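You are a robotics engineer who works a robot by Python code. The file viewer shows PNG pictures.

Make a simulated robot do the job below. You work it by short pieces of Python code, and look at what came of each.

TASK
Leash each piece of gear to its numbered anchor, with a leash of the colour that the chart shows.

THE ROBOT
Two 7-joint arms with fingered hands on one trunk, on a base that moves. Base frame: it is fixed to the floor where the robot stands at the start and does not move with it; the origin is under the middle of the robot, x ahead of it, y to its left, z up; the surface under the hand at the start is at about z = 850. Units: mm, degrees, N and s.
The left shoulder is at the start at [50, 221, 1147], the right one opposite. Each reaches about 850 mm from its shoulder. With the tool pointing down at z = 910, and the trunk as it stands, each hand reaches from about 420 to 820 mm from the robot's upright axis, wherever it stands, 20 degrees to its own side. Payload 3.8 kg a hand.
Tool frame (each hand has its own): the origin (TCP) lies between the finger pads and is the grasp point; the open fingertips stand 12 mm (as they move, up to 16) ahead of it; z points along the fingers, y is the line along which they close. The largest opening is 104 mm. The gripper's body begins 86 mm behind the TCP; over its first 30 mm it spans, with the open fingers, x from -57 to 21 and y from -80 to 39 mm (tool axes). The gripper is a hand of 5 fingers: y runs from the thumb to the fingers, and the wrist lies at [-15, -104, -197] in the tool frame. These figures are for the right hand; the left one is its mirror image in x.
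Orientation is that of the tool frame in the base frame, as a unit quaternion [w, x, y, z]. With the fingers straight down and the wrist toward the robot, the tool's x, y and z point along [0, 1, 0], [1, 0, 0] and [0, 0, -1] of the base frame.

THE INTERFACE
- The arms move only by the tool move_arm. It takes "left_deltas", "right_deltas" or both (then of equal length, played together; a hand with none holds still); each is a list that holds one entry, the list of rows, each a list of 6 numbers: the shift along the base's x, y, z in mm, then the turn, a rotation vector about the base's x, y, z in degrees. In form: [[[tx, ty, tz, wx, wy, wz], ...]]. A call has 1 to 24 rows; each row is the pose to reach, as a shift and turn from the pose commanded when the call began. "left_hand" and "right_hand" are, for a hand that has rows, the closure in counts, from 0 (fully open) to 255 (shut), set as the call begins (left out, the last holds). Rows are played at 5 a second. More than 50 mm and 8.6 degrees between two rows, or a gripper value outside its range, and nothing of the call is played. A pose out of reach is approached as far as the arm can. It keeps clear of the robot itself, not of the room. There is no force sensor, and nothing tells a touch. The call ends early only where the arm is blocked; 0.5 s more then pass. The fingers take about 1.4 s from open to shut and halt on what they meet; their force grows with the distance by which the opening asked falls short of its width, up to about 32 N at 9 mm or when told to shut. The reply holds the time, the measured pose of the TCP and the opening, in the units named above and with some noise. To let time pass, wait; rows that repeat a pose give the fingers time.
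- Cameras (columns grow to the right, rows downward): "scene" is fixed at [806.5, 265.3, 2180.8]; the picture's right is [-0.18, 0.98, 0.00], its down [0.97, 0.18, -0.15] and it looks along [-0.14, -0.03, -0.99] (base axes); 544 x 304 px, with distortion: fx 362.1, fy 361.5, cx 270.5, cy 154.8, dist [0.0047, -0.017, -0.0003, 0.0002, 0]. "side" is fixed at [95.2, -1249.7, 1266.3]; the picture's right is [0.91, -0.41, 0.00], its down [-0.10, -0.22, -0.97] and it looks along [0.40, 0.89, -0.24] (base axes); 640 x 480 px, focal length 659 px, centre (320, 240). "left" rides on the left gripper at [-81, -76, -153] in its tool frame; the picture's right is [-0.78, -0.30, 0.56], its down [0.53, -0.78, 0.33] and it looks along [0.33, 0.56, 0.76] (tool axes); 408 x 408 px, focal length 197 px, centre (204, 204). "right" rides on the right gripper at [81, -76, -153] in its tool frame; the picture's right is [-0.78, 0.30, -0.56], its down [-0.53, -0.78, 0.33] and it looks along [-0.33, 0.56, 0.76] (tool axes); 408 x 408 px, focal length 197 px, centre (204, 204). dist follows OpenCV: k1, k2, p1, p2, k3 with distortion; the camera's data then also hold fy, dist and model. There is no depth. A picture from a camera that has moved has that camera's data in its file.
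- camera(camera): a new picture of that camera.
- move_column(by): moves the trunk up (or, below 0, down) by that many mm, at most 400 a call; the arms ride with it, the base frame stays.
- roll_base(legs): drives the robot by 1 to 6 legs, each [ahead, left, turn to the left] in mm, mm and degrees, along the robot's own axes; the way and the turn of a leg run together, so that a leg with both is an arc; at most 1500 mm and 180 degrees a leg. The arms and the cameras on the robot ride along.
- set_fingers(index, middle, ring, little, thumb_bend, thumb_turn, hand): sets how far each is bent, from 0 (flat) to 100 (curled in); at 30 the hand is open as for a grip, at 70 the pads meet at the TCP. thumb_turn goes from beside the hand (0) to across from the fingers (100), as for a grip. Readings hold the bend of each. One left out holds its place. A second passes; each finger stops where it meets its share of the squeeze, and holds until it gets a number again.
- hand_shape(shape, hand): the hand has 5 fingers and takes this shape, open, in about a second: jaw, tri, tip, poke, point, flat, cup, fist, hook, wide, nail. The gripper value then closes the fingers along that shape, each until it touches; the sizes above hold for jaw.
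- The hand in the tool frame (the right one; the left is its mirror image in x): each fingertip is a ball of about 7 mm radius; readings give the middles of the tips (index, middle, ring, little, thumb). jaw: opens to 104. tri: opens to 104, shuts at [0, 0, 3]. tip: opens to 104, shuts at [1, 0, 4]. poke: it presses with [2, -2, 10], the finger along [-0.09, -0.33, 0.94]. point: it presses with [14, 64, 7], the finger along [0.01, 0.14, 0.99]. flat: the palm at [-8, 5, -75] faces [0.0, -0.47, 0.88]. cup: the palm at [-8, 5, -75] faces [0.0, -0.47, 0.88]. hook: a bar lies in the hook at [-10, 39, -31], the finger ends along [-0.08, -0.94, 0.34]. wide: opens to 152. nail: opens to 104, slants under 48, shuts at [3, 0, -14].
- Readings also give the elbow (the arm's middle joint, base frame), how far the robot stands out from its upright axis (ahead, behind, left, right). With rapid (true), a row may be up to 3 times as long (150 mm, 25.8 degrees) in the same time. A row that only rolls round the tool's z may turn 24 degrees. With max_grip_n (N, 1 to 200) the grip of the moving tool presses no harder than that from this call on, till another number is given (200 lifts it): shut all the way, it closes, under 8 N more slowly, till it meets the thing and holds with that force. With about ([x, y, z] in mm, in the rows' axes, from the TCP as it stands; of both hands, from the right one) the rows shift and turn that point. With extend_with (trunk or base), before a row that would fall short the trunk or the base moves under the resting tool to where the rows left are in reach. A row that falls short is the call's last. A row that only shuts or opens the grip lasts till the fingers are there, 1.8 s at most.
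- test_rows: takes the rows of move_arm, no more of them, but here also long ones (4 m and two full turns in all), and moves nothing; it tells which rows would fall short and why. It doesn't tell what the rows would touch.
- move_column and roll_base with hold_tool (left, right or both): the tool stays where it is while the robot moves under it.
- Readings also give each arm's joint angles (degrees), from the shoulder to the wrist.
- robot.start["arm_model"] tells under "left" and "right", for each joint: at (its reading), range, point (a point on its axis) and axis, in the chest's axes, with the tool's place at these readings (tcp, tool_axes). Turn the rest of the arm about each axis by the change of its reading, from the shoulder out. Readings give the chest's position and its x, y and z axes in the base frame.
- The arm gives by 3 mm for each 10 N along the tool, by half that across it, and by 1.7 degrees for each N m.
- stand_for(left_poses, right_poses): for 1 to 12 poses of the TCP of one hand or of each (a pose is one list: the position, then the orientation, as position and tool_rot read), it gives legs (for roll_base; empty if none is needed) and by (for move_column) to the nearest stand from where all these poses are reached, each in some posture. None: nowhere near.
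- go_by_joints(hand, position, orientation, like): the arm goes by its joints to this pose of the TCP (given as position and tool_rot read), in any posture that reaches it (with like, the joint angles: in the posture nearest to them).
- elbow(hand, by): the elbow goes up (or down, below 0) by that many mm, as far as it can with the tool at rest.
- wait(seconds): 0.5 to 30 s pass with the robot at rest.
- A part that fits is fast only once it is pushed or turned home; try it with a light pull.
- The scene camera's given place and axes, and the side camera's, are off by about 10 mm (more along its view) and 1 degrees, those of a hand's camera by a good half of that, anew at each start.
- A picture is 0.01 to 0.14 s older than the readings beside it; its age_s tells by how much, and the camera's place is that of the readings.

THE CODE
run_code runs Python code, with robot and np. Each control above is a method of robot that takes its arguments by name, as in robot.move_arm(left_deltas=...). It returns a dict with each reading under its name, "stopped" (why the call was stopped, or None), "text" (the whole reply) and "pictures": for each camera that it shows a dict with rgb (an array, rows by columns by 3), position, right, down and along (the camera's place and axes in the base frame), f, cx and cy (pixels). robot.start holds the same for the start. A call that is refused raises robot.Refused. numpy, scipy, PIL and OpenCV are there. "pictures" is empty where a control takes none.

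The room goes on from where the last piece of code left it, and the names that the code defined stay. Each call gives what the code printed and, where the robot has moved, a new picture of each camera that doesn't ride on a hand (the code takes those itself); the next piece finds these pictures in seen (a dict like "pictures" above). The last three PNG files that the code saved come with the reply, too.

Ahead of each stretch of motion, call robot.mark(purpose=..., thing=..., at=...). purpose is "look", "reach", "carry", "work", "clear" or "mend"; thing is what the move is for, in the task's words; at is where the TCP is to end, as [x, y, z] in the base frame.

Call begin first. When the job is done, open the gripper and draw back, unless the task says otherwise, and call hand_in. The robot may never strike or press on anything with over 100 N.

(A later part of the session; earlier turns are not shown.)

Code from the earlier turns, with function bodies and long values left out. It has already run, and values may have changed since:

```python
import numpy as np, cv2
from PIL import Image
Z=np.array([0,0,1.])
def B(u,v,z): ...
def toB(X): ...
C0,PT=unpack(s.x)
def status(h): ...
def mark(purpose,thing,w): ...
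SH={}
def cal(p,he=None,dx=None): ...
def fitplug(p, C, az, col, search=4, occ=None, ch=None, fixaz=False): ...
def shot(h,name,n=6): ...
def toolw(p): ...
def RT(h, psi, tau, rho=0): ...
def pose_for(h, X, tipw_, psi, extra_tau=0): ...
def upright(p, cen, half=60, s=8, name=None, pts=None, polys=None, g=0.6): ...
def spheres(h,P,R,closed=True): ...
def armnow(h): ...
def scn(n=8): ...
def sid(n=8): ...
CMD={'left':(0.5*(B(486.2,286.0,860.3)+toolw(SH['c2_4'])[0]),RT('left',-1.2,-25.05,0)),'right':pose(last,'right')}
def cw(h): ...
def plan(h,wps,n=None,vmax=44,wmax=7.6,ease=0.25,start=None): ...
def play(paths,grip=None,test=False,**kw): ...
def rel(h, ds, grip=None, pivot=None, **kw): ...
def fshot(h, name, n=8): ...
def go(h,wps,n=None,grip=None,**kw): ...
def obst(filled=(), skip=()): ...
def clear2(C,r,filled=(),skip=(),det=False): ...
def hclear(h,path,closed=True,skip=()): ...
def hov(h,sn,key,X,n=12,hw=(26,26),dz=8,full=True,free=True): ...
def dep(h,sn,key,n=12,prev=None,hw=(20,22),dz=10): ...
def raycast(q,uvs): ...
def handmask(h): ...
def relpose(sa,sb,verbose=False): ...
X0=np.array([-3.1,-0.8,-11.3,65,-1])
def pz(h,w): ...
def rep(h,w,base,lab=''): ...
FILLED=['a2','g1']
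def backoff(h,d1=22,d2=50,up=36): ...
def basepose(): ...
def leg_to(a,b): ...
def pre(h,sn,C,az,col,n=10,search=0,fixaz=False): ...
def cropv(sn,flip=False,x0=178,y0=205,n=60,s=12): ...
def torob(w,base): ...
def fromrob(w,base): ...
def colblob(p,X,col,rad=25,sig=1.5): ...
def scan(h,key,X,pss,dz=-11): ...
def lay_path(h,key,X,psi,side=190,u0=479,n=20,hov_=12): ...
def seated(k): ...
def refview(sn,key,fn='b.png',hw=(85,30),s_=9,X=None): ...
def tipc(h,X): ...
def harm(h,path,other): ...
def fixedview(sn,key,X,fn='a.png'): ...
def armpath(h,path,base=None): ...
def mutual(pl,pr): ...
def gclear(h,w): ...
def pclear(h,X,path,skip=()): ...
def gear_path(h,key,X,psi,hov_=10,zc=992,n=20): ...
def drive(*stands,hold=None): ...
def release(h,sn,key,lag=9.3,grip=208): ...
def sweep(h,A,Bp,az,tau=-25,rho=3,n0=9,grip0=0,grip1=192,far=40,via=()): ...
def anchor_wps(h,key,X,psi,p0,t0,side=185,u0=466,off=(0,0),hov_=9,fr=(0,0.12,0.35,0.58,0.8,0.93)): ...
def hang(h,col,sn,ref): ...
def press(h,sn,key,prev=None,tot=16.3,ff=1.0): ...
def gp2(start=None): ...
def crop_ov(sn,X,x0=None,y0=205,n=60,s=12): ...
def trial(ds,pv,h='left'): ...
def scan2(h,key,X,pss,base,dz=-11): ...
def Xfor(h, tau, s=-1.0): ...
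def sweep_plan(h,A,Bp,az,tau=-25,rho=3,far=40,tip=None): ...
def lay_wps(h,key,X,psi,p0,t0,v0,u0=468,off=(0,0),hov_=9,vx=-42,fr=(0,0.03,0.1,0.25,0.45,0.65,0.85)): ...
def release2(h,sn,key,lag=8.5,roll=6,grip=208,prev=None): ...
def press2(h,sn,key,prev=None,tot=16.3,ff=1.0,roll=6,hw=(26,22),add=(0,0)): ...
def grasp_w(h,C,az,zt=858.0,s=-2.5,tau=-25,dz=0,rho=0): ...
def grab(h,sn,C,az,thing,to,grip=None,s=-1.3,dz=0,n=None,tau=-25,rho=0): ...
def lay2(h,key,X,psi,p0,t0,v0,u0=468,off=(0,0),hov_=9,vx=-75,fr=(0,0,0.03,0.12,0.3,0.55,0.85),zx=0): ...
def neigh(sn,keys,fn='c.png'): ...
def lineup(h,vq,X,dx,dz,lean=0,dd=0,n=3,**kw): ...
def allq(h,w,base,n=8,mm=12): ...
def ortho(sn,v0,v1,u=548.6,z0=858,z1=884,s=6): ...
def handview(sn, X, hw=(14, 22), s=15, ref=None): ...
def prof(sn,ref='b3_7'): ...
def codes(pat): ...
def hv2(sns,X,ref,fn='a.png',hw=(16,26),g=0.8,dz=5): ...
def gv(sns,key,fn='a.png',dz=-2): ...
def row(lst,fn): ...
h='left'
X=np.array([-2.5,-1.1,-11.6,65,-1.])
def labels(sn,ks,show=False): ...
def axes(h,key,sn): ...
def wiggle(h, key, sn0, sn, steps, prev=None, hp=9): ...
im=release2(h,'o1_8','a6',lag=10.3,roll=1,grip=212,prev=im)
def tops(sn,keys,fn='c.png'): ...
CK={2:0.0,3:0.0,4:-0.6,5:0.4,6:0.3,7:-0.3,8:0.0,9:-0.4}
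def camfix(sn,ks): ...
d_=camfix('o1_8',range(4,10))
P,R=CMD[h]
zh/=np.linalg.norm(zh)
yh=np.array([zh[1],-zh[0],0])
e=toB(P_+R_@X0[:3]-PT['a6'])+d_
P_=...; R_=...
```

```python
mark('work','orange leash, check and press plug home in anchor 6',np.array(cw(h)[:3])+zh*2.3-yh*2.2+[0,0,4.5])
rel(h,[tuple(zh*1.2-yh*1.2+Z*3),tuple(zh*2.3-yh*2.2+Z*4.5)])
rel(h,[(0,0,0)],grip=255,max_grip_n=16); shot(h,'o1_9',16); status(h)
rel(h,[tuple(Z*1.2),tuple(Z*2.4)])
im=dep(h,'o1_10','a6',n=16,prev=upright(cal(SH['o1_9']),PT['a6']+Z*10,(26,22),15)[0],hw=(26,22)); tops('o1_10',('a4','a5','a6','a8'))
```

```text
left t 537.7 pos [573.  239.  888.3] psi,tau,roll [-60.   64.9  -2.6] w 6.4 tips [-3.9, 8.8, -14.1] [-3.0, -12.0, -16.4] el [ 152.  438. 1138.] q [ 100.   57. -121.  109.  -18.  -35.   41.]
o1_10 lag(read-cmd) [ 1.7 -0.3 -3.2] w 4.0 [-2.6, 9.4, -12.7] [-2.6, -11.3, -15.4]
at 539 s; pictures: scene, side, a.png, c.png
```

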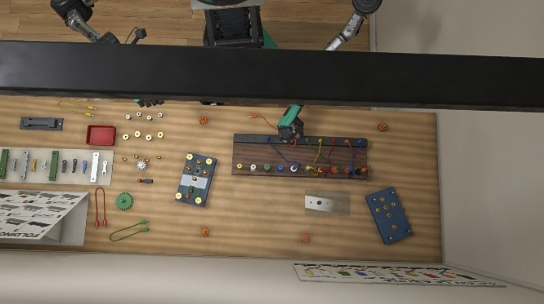

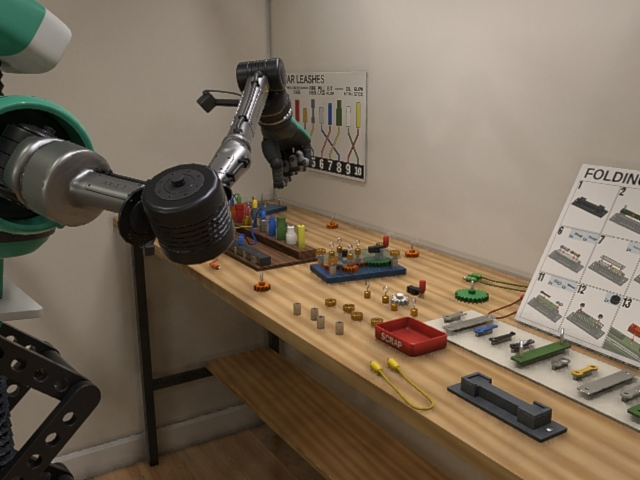

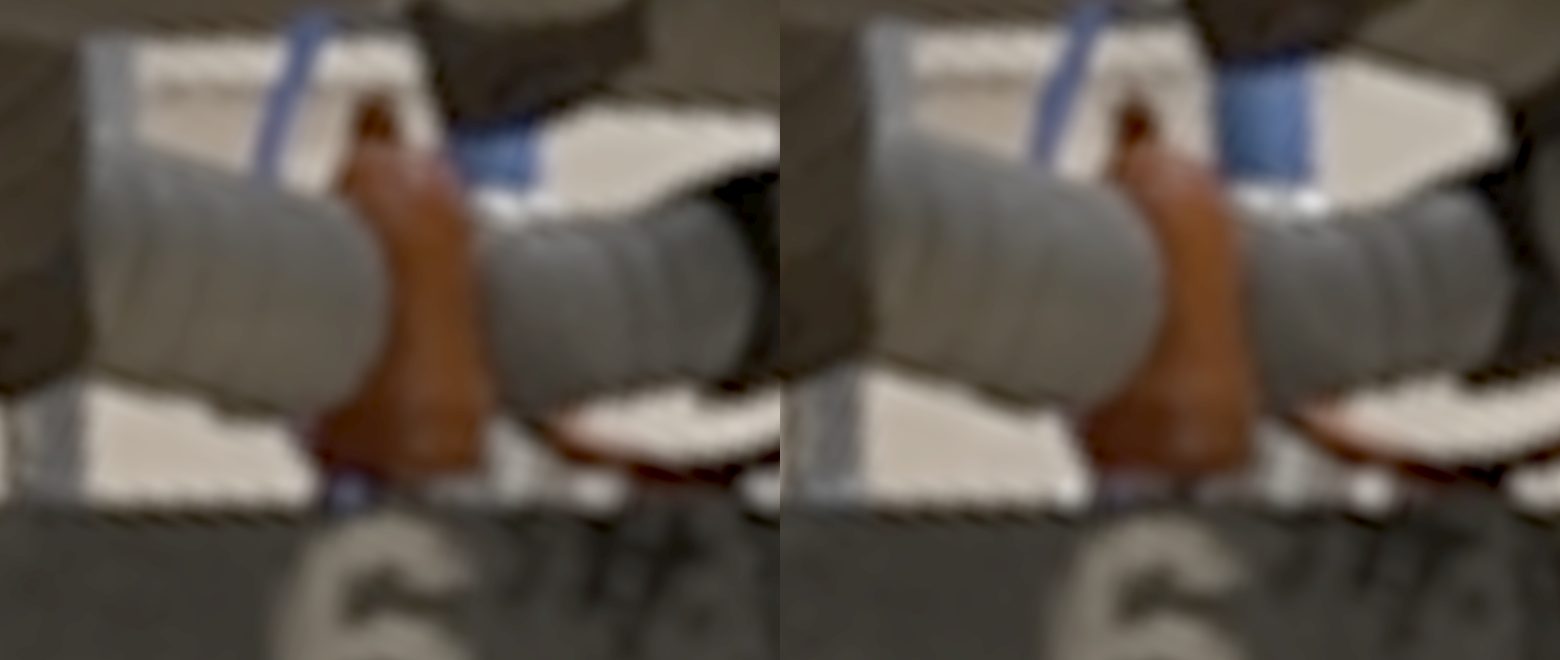

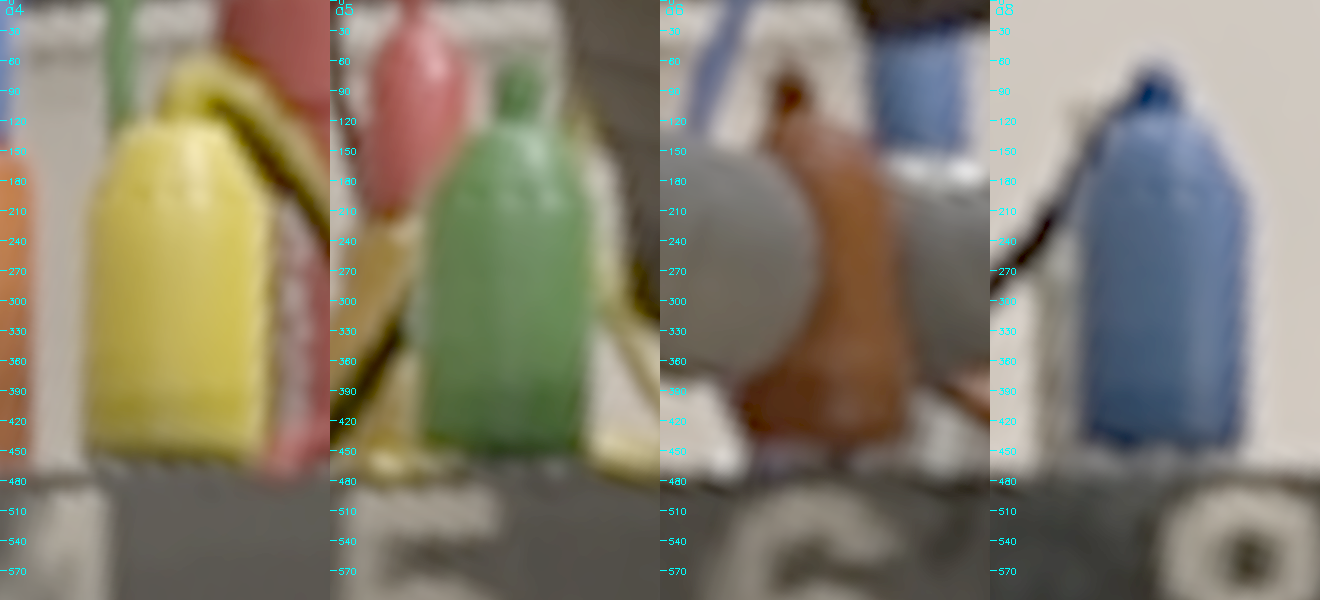

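```python
a_,r_=axes(h,'a6','o1_10'); zr,za=zh@r_,zh@a_; print(zr,za)
st=[]
for z_,l_,m_ in [(2.2,0.5,0),(4.5,1,0),(7,1,0),(9,2.5,1),(10.2,1,2.2),(10.8,-1,0.5),(11.2,0,-2),(11.4,2.2,-1.2),(11.4,1,0)]:
    f=max(0,z_-3.2)*0.26; st.append((0.6+f*zr,f*za,z_,l_,m_))
a_,r_=axes(h,'a6','o1_10'); P,R=CMD[h]; pv=P+R@X0[:3]-Z*12
rel(h,[tuple(r_*x_+a_*y_-Z*z_)+tuple(a_*l_+r_*m_) for x_,y_,z_,l_,m_ in st],pivot=pv,grip=255,max_grip_n=200)
im=dep(h,'o1_11','a6',n=16,prev=im,hw=(26,22)); tops('o1_11',('a4','a5','a6','a8'))
```

```text
-0.4080727442317683 0.9129494155839926
o1_11 lag(read-cmd) [ 0.  -1.7  6.2] w 2.9 [-3.9, 9.2, -13.6] [-0.8, -10.3, -15.6]
at 541 s; pictures: scene, side, a.png, c.png
```

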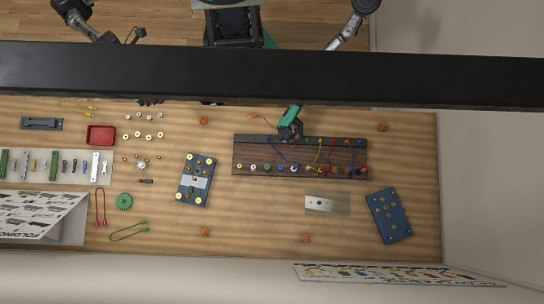

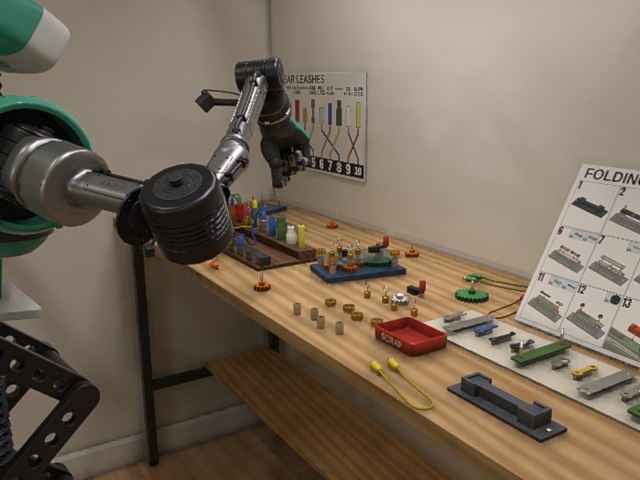

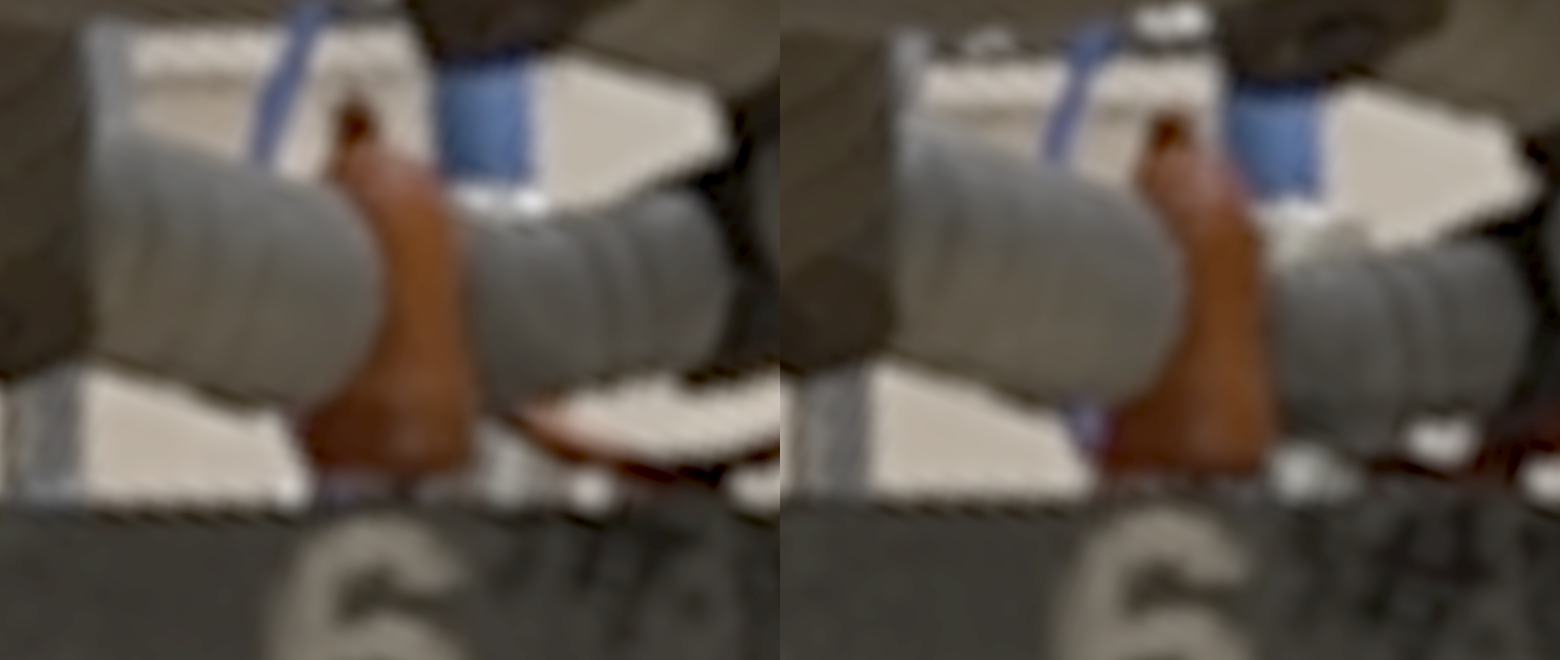

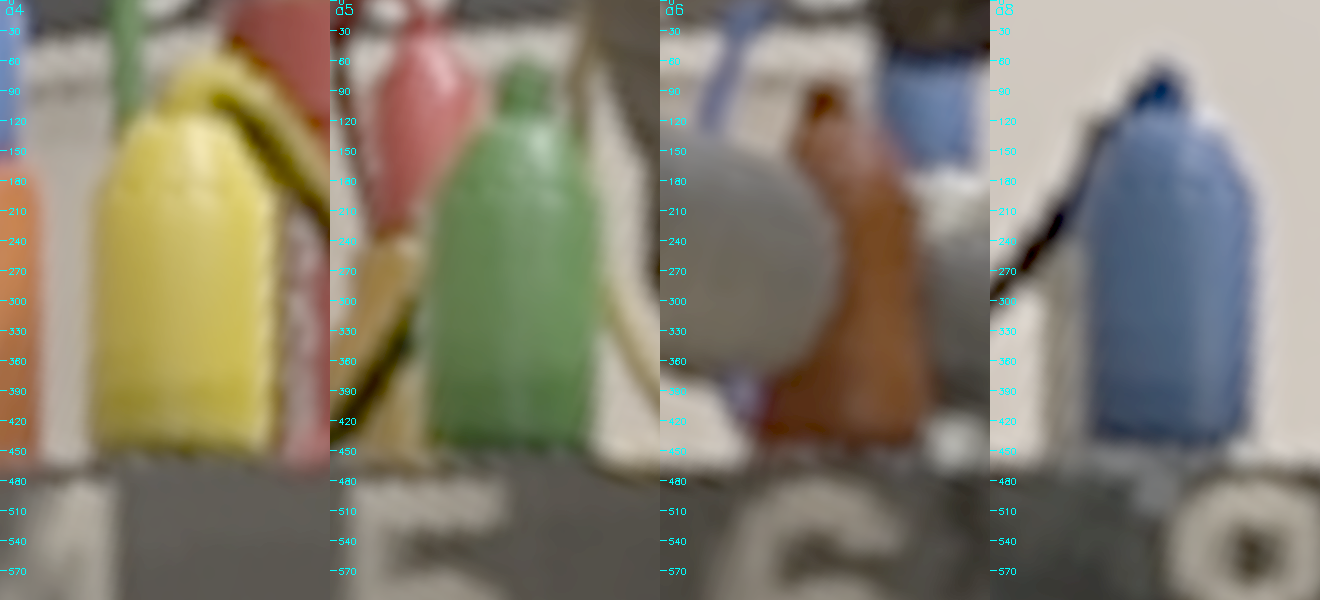

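```python
mark('clear','orange leash plug in anchor 6',np.array(cw(h)[:3])+[0,0,7])
im=release2(h,'o1_12','a6',lag=7.6,roll=0,grip=212,prev=im); tops('o1_12',('a4','a5','a6','a8'))
S=scn(32); C,az,e=fitplug(S,B(472,83,857),-85,'o',3); print(toB(C).round(1),round(az,1),e)
for t in(-22,-25,-28):
    w=grasp_w(h,C,az,s=-1.2,tau=t); print(t,np.round(w,1),gclear(h,w),clear2(*spheres(h,B(*w[:3]),RT(h,*w[3:])),FILLED,(),True)); scan(h,'g7',Xfor(h,t,-1.2),(-10,-17,-24,-30),dz=-9.5)
```

```text
o1_12 lag(read-cmd) [ 0.5 -0.8 -1. ] w 18.9 [-2.9, 17.5, -14.0] [-2.1, -17.1, -15.0]
[470.2  79.  857. ] -83.1 0.01666324871484041
-22 [470.8  76.8 844.1   6.9 -22.    0. ] (np.float64(22.0), 26, [516.0, 94.0, 884.0]) (np.float64(48.4), 26, [563.0, 138.0, 905.0, 6.0], np.float64(-2.3))
-10 (np.float64(6.9), 2, [673.0, 138.0, 936.0, 14.0], np.float64(14.2)) ([79, 9, -81, 59, -2, -81, 17], 32, [279, 238, 1059]) cam [564.  34. 915.]
-17 (np.float64(7.0), 2, [673.0, 138.0, 936.0, 14.0], np.float64(14.2)) ([73, 14, -73, 67, -9, -77, 11], 37, [264, 261, 1034]) cam [546.  48. 915.]
-24 (np.float64(7.2), 25, [673.0, 138.0, 936.0, 14.0], np.float64(18.6)) ([73, 19, -74, 74, -7, -72, 9], 42, [255, 287, 1035]) cam [530.  65. 915.]
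-30 (np.float64(3.6), 25, [673.0, 138.0, 936.0, 14.0], np.float64(25.3)) ([73, 23, -75, 78, -5, -66, 8], 46, [247, 307, 1036]) cam [518.  80. 915.]
-25 [470.9  76.1 844.3   6.9 -25.    0. ] (np.float64(22.2), 26, [516.0, 95.0, 883.0]) (np.float64(47.6), 26, [563.0, 138.0, 905.0, 6.0], np.float64(-2.3))
-10 (np.float64(9.9), 2, [673.0, 138.0, 936.0, 14.0], np.float64(22.9)) ([80, 10, -82, 60, 1, -81, 18], 33, [280, 243, 1065]) cam [563.  33. 924.]
-17 (np.float64(9.9), 2, [673.0, 138.0, 936.0, 14.0], np.float64(23.0)) ([71, 13, -68, 68, -10, -76, 8], 36, [261, 260, 1026]) cam [546.  48. 924.]
-24 (np.float64(8.1), 25, [673.0, 138.0, 936.0, 14.0], np.float64(26.7)) ([70, 19, -69, 74, -7, -71, 6], 42, [252, 285, 1025]) cam [530.  64. 924.]
-30 (np.float64(4.6), 25, [673.0, 138.0, 936.0, 14.0], np.float64(32.6)) ([70, 23, -69, 79, -5, -66, 4], 46, [243, 304, 1026]) cam [518.  80. 924.]
-28 [471.   75.4 844.5   6.9 -28.    0. ] (np.float64(22.3), 26, [516.0, 97.0, 883.0]) (np.float64(46.8), 26, [563.0, 138.0, 905.0, 6.0], np.float64(-2.3))
-10 (np.float64(12.9), 2, [673.0, 138.0, 936.0, 14.0], np.float64(31.7)) ([82, 11, -83, 61, 5, -80, 20], 34, [281, 249, 1071]) cam [563.  33. 933.]
-17 (np.float64(12.9), 2, [673.0, 138.0, 936.0, 14.0], np.float64(31.8)) ([72, 14, -68, 68, -6, -76, 9], 37, [262, 264, 1031]) cam [545.  47. 933.]
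-24 (np.float64(9.0), 25, [673.0, 138.0, 936.0, 14.0], np.float64(35.0)) ([71, 19, -69, 75, -3, -71, 7], 42, [253, 289, 1031]) cam [529.  64. 933.]
-30 (np.float64(5.6), 25, [673.0, 138.0, 936.0, 14.0], np.float64(40.2)) ([71, 23, -70, 79, -1, -65, 4], 46, [244, 307, 1031]) cam [517.  80. 933.]
at 544 s; pictures: scene, side, a.png, c.png
```

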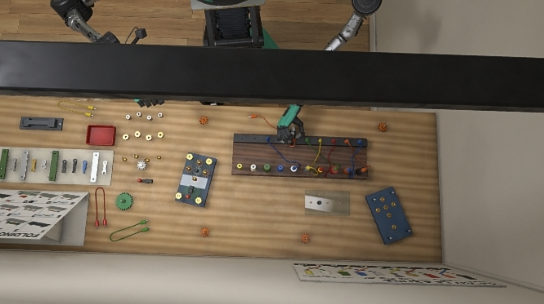

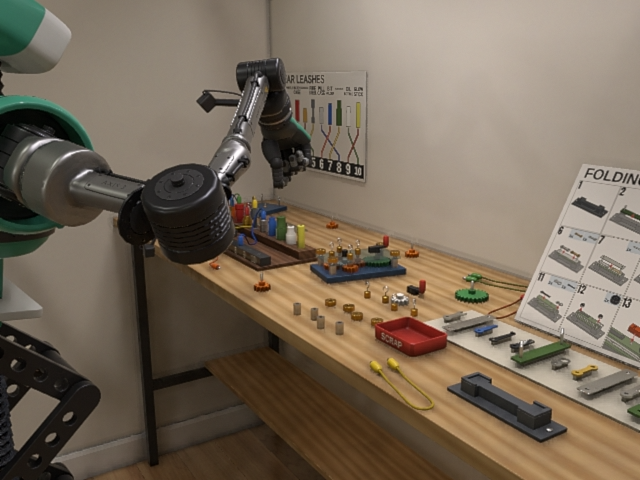

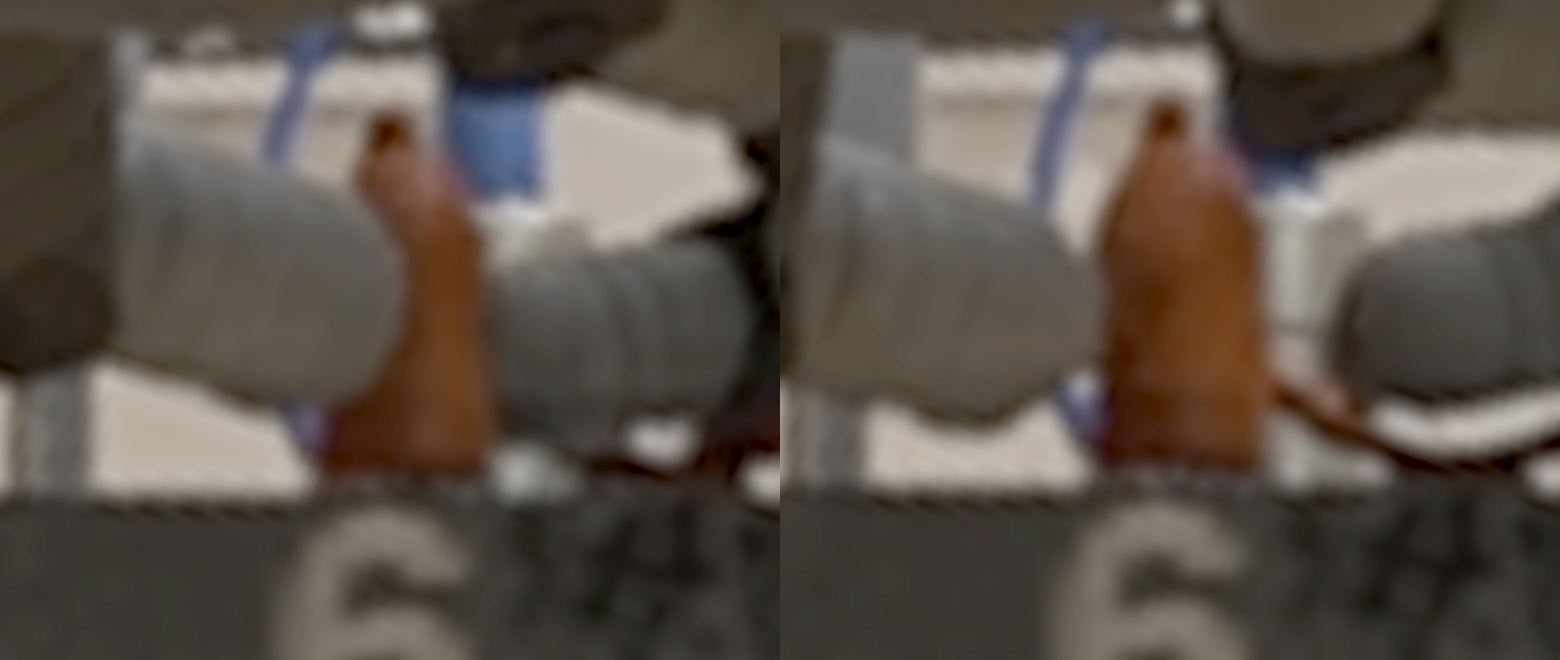

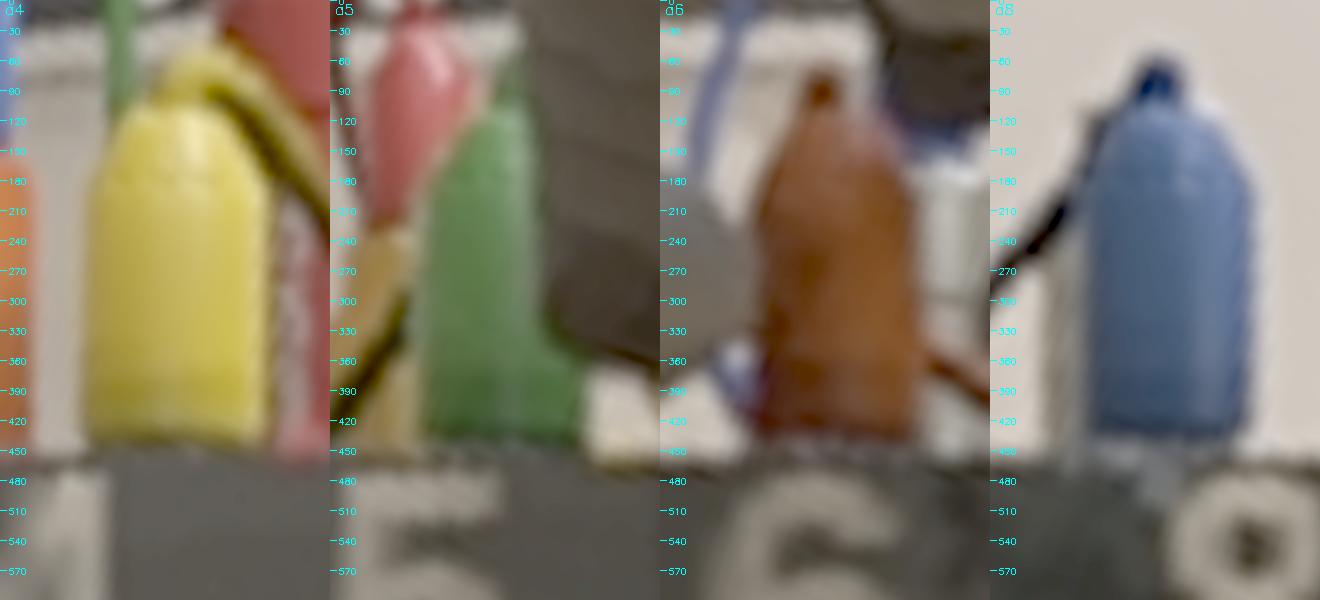

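```python
for _ in range(2): fshot(h,'tmp',2)
wp=grasp_w(h,C,az,s=-2,tau=-26,dz=16); bo=backoff(h,d1=22,d2=48,up=34); print(np.round(bo))
pl=plan(h,bo+[(492,150,968,-30,22,0),(wp[0],wp[1]+14,wp[2]+52,wp[3]-8,-18,0),wp],ease=0.18,wmax=8.2); print(len(pl),hclear(h,pl,skip=('a6',)),hclear(h,pl)); assert play({h:pl},test=True); print(min(harm(h,pl,armnow('right'))))
mark('reach','orange leash, second plug',wp)
play({h:pl[:4]}); play({h:pl[4:]},grip={h:196}); status(h)
for _ in range(2): fshot(h,'o2_0',3)
C,az=pre(h,'o2_0',C,az,'o')
```

```text
tmp read-cmd [ 0.5 -0.8 -1. ]
tmp read-cmd [ 0.4 -0.6 -0.7]
[[555. 230. 901. -60.  66.  -2.]
 [535. 218. 942. -60.  62.   0.]]
19 [ 3. 13. 35. 57. 63. 67. 70. 73. 76. 79. 80. 79. 77. 74. 65. 56. 34. 17. 14.] [-2.  9. 32. 57. 63. 67. 70. 73. 76. 79. 80. 79. 77. 74. 65. 56. 34. 17. 14.]
19 rows: every row is in reach
250
left t 549.0 pos [471.1  76.2 859.5] psi,tau,roll [  6.8 -26.2   0.1] w 25.2 tips [-2.7, 19.7, -13.7] [-1.9, -19.2, -15.2] el [ 175.  423. 1133.] q [  94.   52. -107.  118.   40.  -42.   98.]
o2_0 read-cmd [ 0.2 -0.4 -0.7]
o2_0 read-cmd [ 0.2 -0.3 -0.5]
o2_0 read-cmd [ 0.1 -0.2 -0.4]
plug [471.5  78.4 857. ] -80.7 rms 0.066 tips [490.1  82.3 873.3] [451.3  79.1 874.4]
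at 549 s; pictures: scene, side, a.png
```

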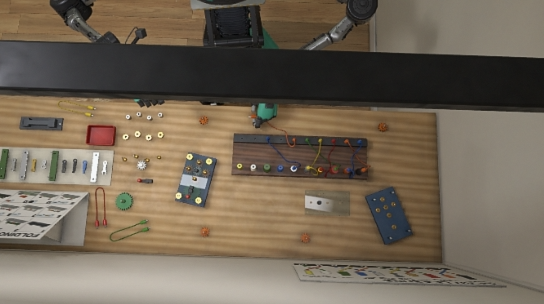

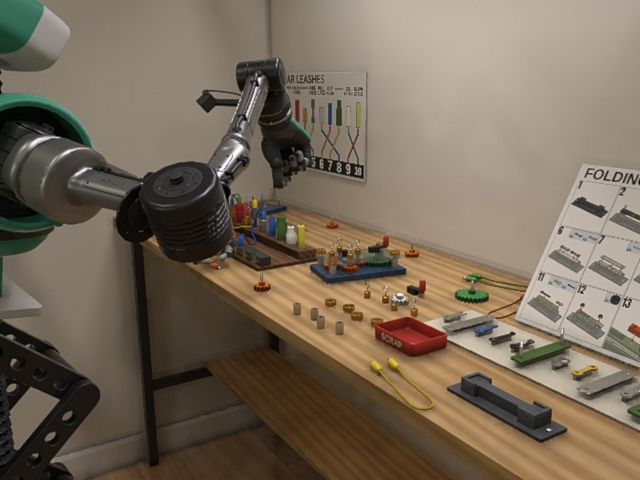

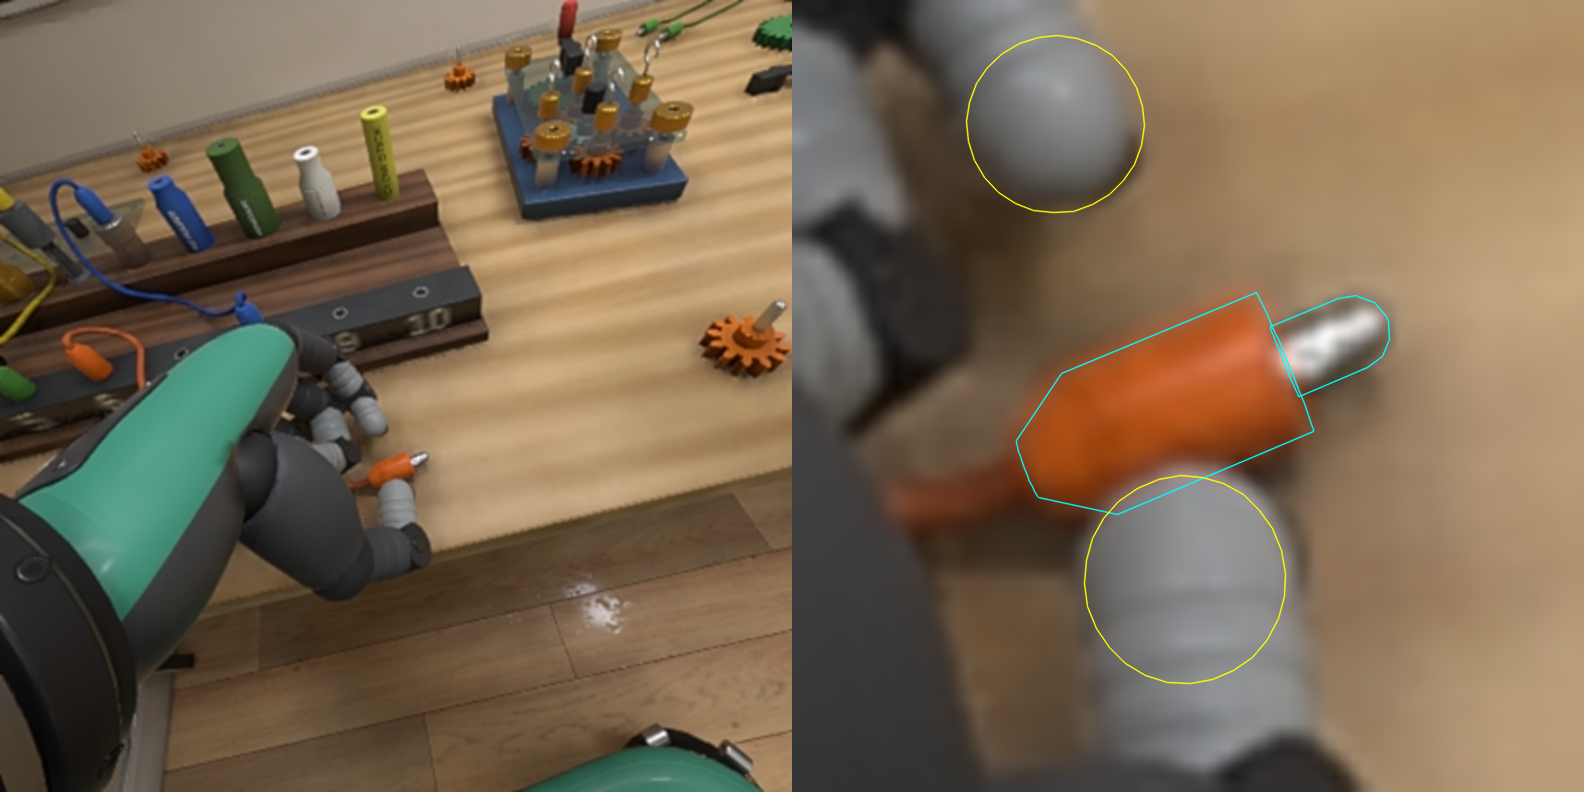

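```python
Xe=Xfor(h,-26,-2.5); wg=pose_for(h,Xe,PT['g7']+Z*10,-19)
X=grab(h,'o2_1',C,az,'orange leash, second plug to the bit holder',wg,s=-2.5,tau=-26,dz=-0.1)
```

```text
left t 550.0 pos [472.1  76.3 844. ] psi,tau,roll [  9.6 -25.9  -0.1] w 25.2 tips [-2.7, 19.7, -13.7] [-2.8, -20.1, -14.7] el [ 183.  416. 1124.] q [  93.   51. -108.  118.   35.  -44.  104.]
left t 550.7 pos [471.9  76.5 843.9] psi,tau,roll [  9.6 -25.8  -0.2] w 14.4 tips [-4.3, 11.7, -13.6] [-3.4, -15.0, -14.9] el [ 183.  416. 1124.] q [  93.   51. -109.  118.   35.  -44.  104.]
left t 551.6 pos [472.8  76.5 845.2] psi,tau,roll [  9.6 -25.9  -0.1] w 7.9 tips [-2.6, 9.9, -14.8] [-3.1, -13.1, -14.7] el [ 183.  416. 1124.] q [  94.   51. -108.  118.   35.  -44.  104.]
left t 552.7 pos [472.8  77.1 871.4] psi,tau,roll [  9.6 -25.9  -0.1] w 7.8 tips [-2.6, 9.9, -14.8] [-3.1, -13.1, -14.7] el [ 177.  423. 1133.] q [  96.   52. -107.  120.   40.  -46.  101.]
o2_1 read-cmd [ 0.2  0.4 -1.2]
X [ -4.4  -0.8 -10.6  64.   -1. ]
at 553 s; pictures: scene, side, a.png, b.png
```

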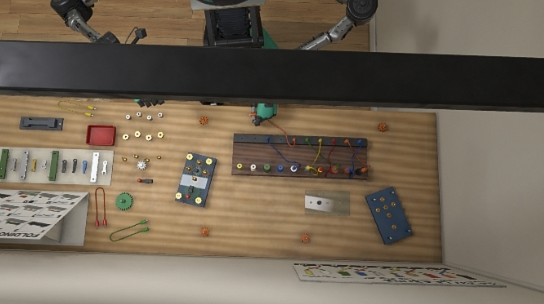

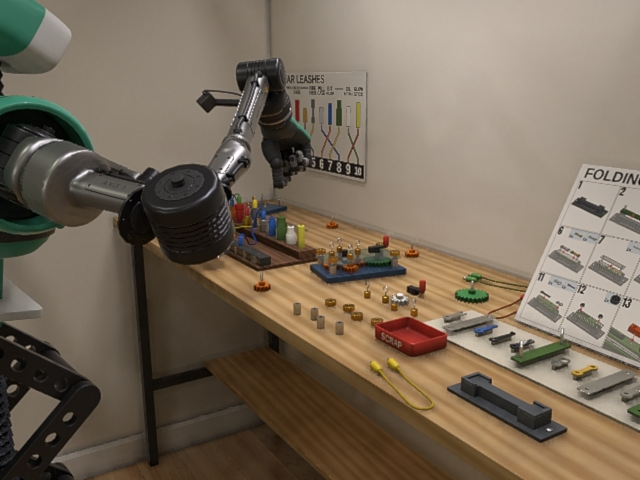

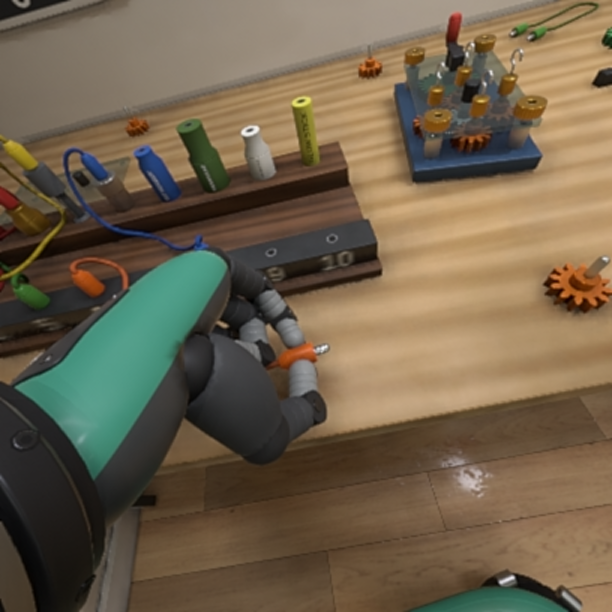

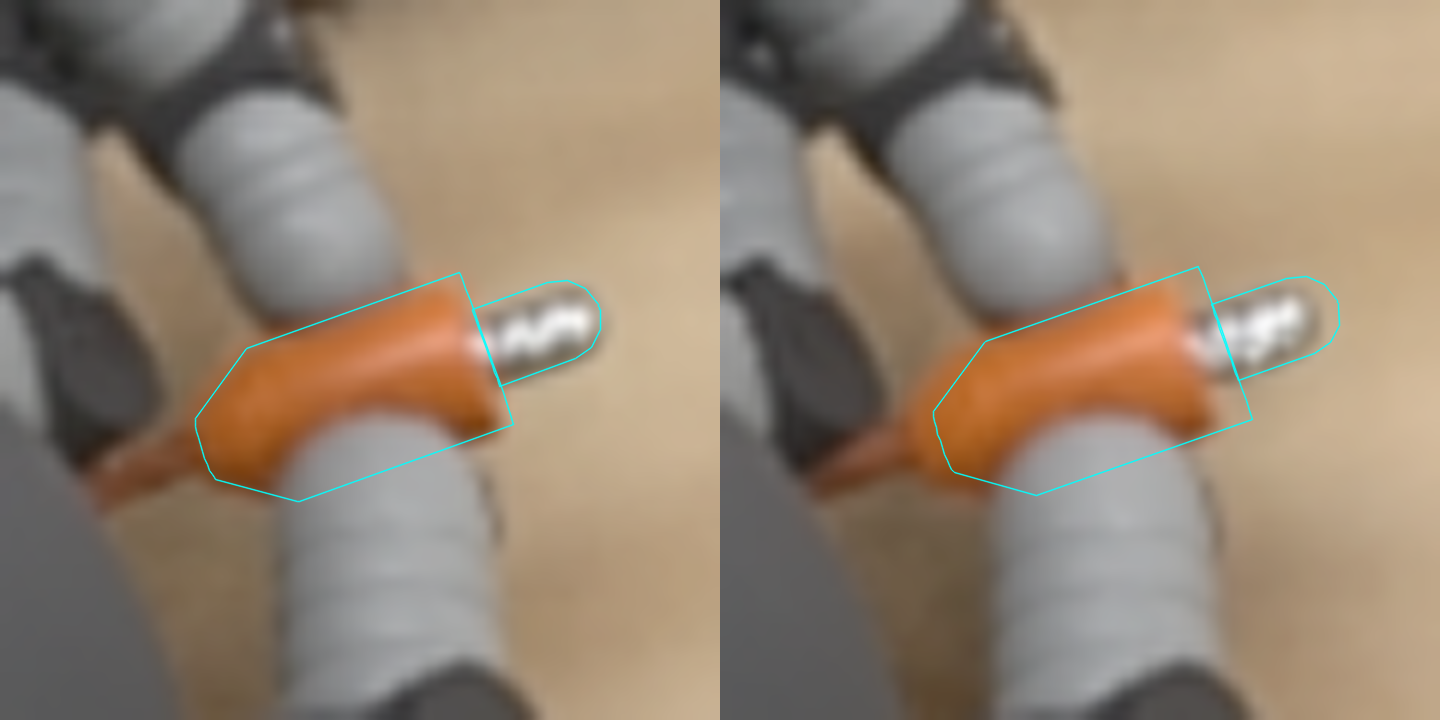

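```python
X=np.array([-2.8,-0.9,-11.5,64,-1.]); wg=pose_for(h,X,PT['g7']+Z*10,-19)
pl=plan(h,[(486,105,955,6,-13,0),(562,178,1078,-5,19,0),(644,186,1072,-15,47,0),(wg[0]-4,wg[1]-3,wg[2]+40,-19,wg[4]-2,wg[5]),wg],ease=0.2,n=21); print(len(pl),hclear(h,pl),pclear(h,X,pl)); assert play({h:pl},test=True)
print(min(harm(h,pl,armnow('right'))))
mark('carry','orange leash, second plug to the bit holder',wg)
play({h:pl},grip={h:255},max_grip_n=8); status(h)
vq=hov(h,'o2_2','g7',X,dz=14); neigh('o2_2',('g4','g5','g6','g7','g8','g9'))
```

```text
21 [ 27.  37.  48.  64.  79.  99. 122. 144. 161. 169. 162. 155. 149. 143. 138. 117.  84.  54.  34.  23.  22.] [32, 41, 62, 89, 98, 106, 121, 139, 153, 158, 157, 151, 142, 134, 127, 106, 73, 44, 21, 11, 9]
21 rows: every row is in reach
203
left t 557.3 pos [679.7 196.5 950.9] psi,tau,roll [-19.1  63.8  -1. ] w 5.8 tips [-4.3, 8.7, -13.0] [-3.1, -13.1, -14.7] el [ 286.  260. 1178.] q [ 106.   13. -121.   70.   31.  -69.   36.]
o2_2 read-cmd [ 1.6 -0.4 -1.7]
tip-hole [ 0.45 -0.14  9.53] w 5.8 [-4.3, 8.7, -13.0] [-3.1, -13.1, -14.7]
view az [65, 61, 55, 46, 33, 15]
at 557 s; pictures: scene, side, a.png, b.png, c.png
```

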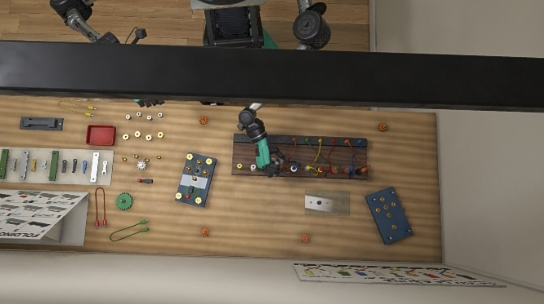

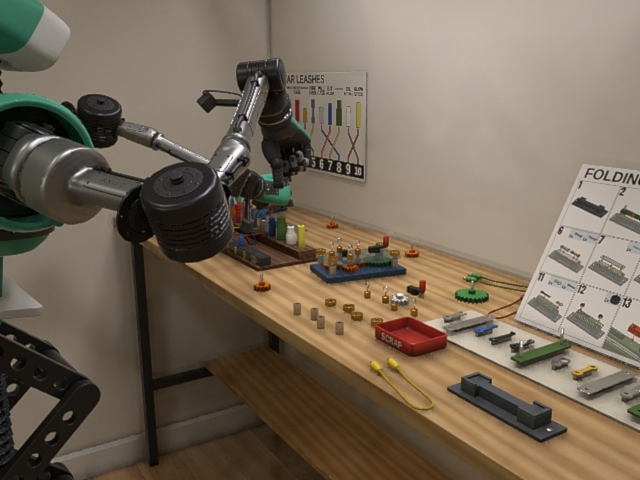

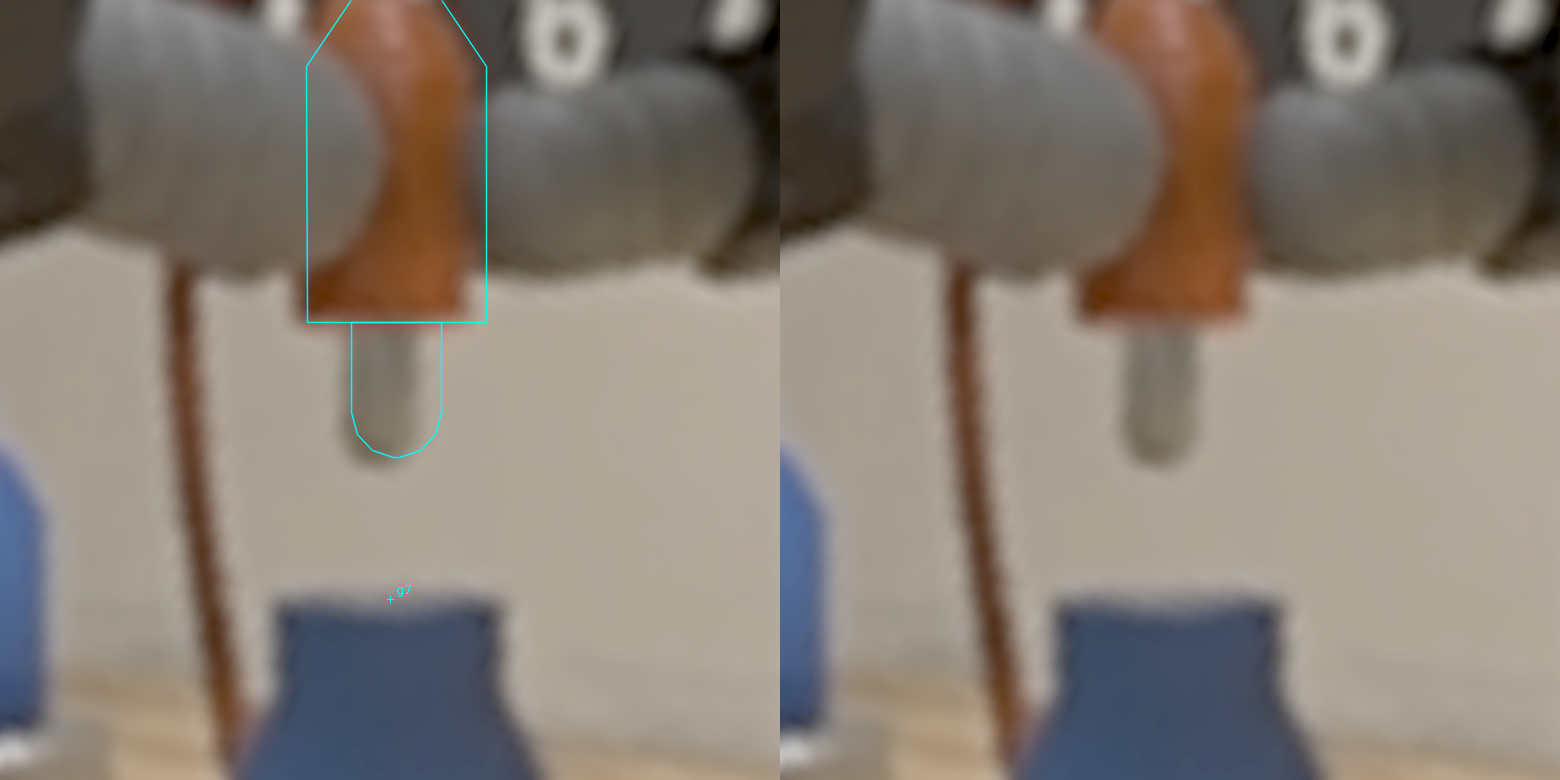

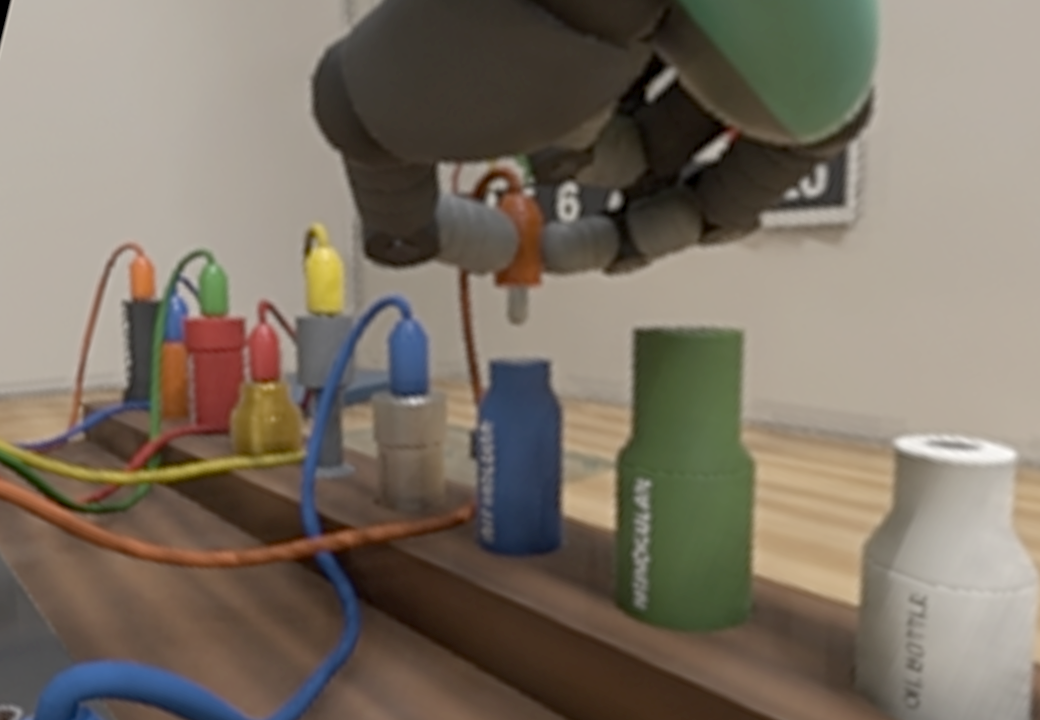

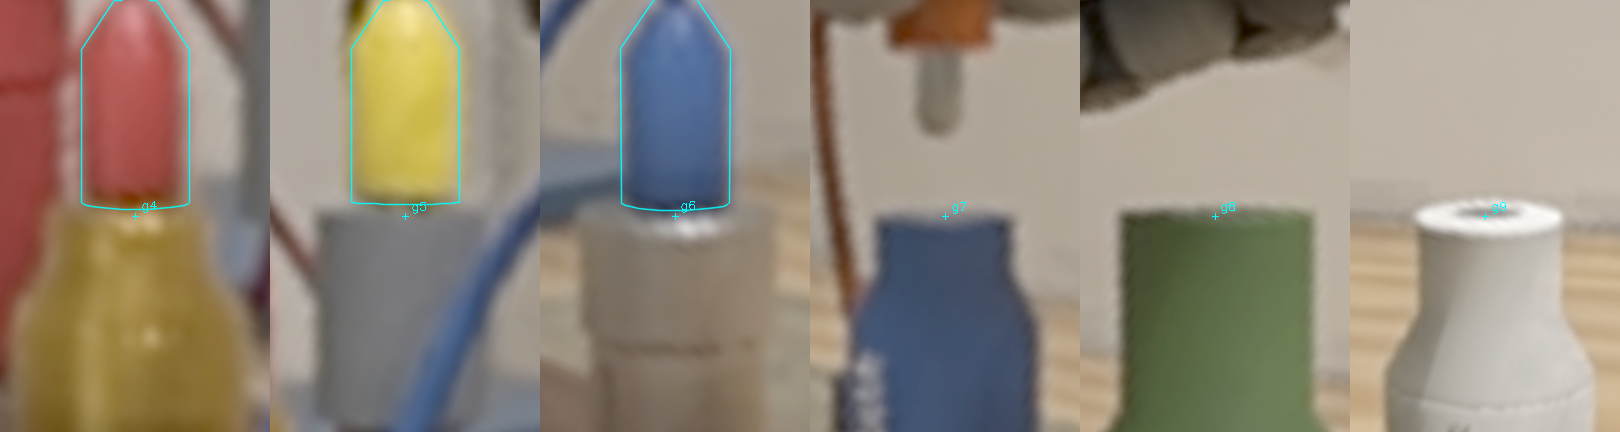

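```python
mark('work','orange leash, plug into the bit holder',pose_for(h,X,PT['g7']-Z*9,-19))
lineup(h,vq,X,0.6,-11.8,-0.8,-1.3,n=4,grip=255,max_grip_n=8)
im=dep(h,'o2_3','g7',n=16,hw=(26,22)); gv(('o2_2','o2_3'),'g7','b.png')
```

```text
o2_3 lag(read-cmd) [-0.4 -0.8  0.9] w 5.7 [-4.3, 8.7, -13.0] [-3.1, -13.1, -14.7]
at 559 s; pictures: scene, side, a.png, b.png
```

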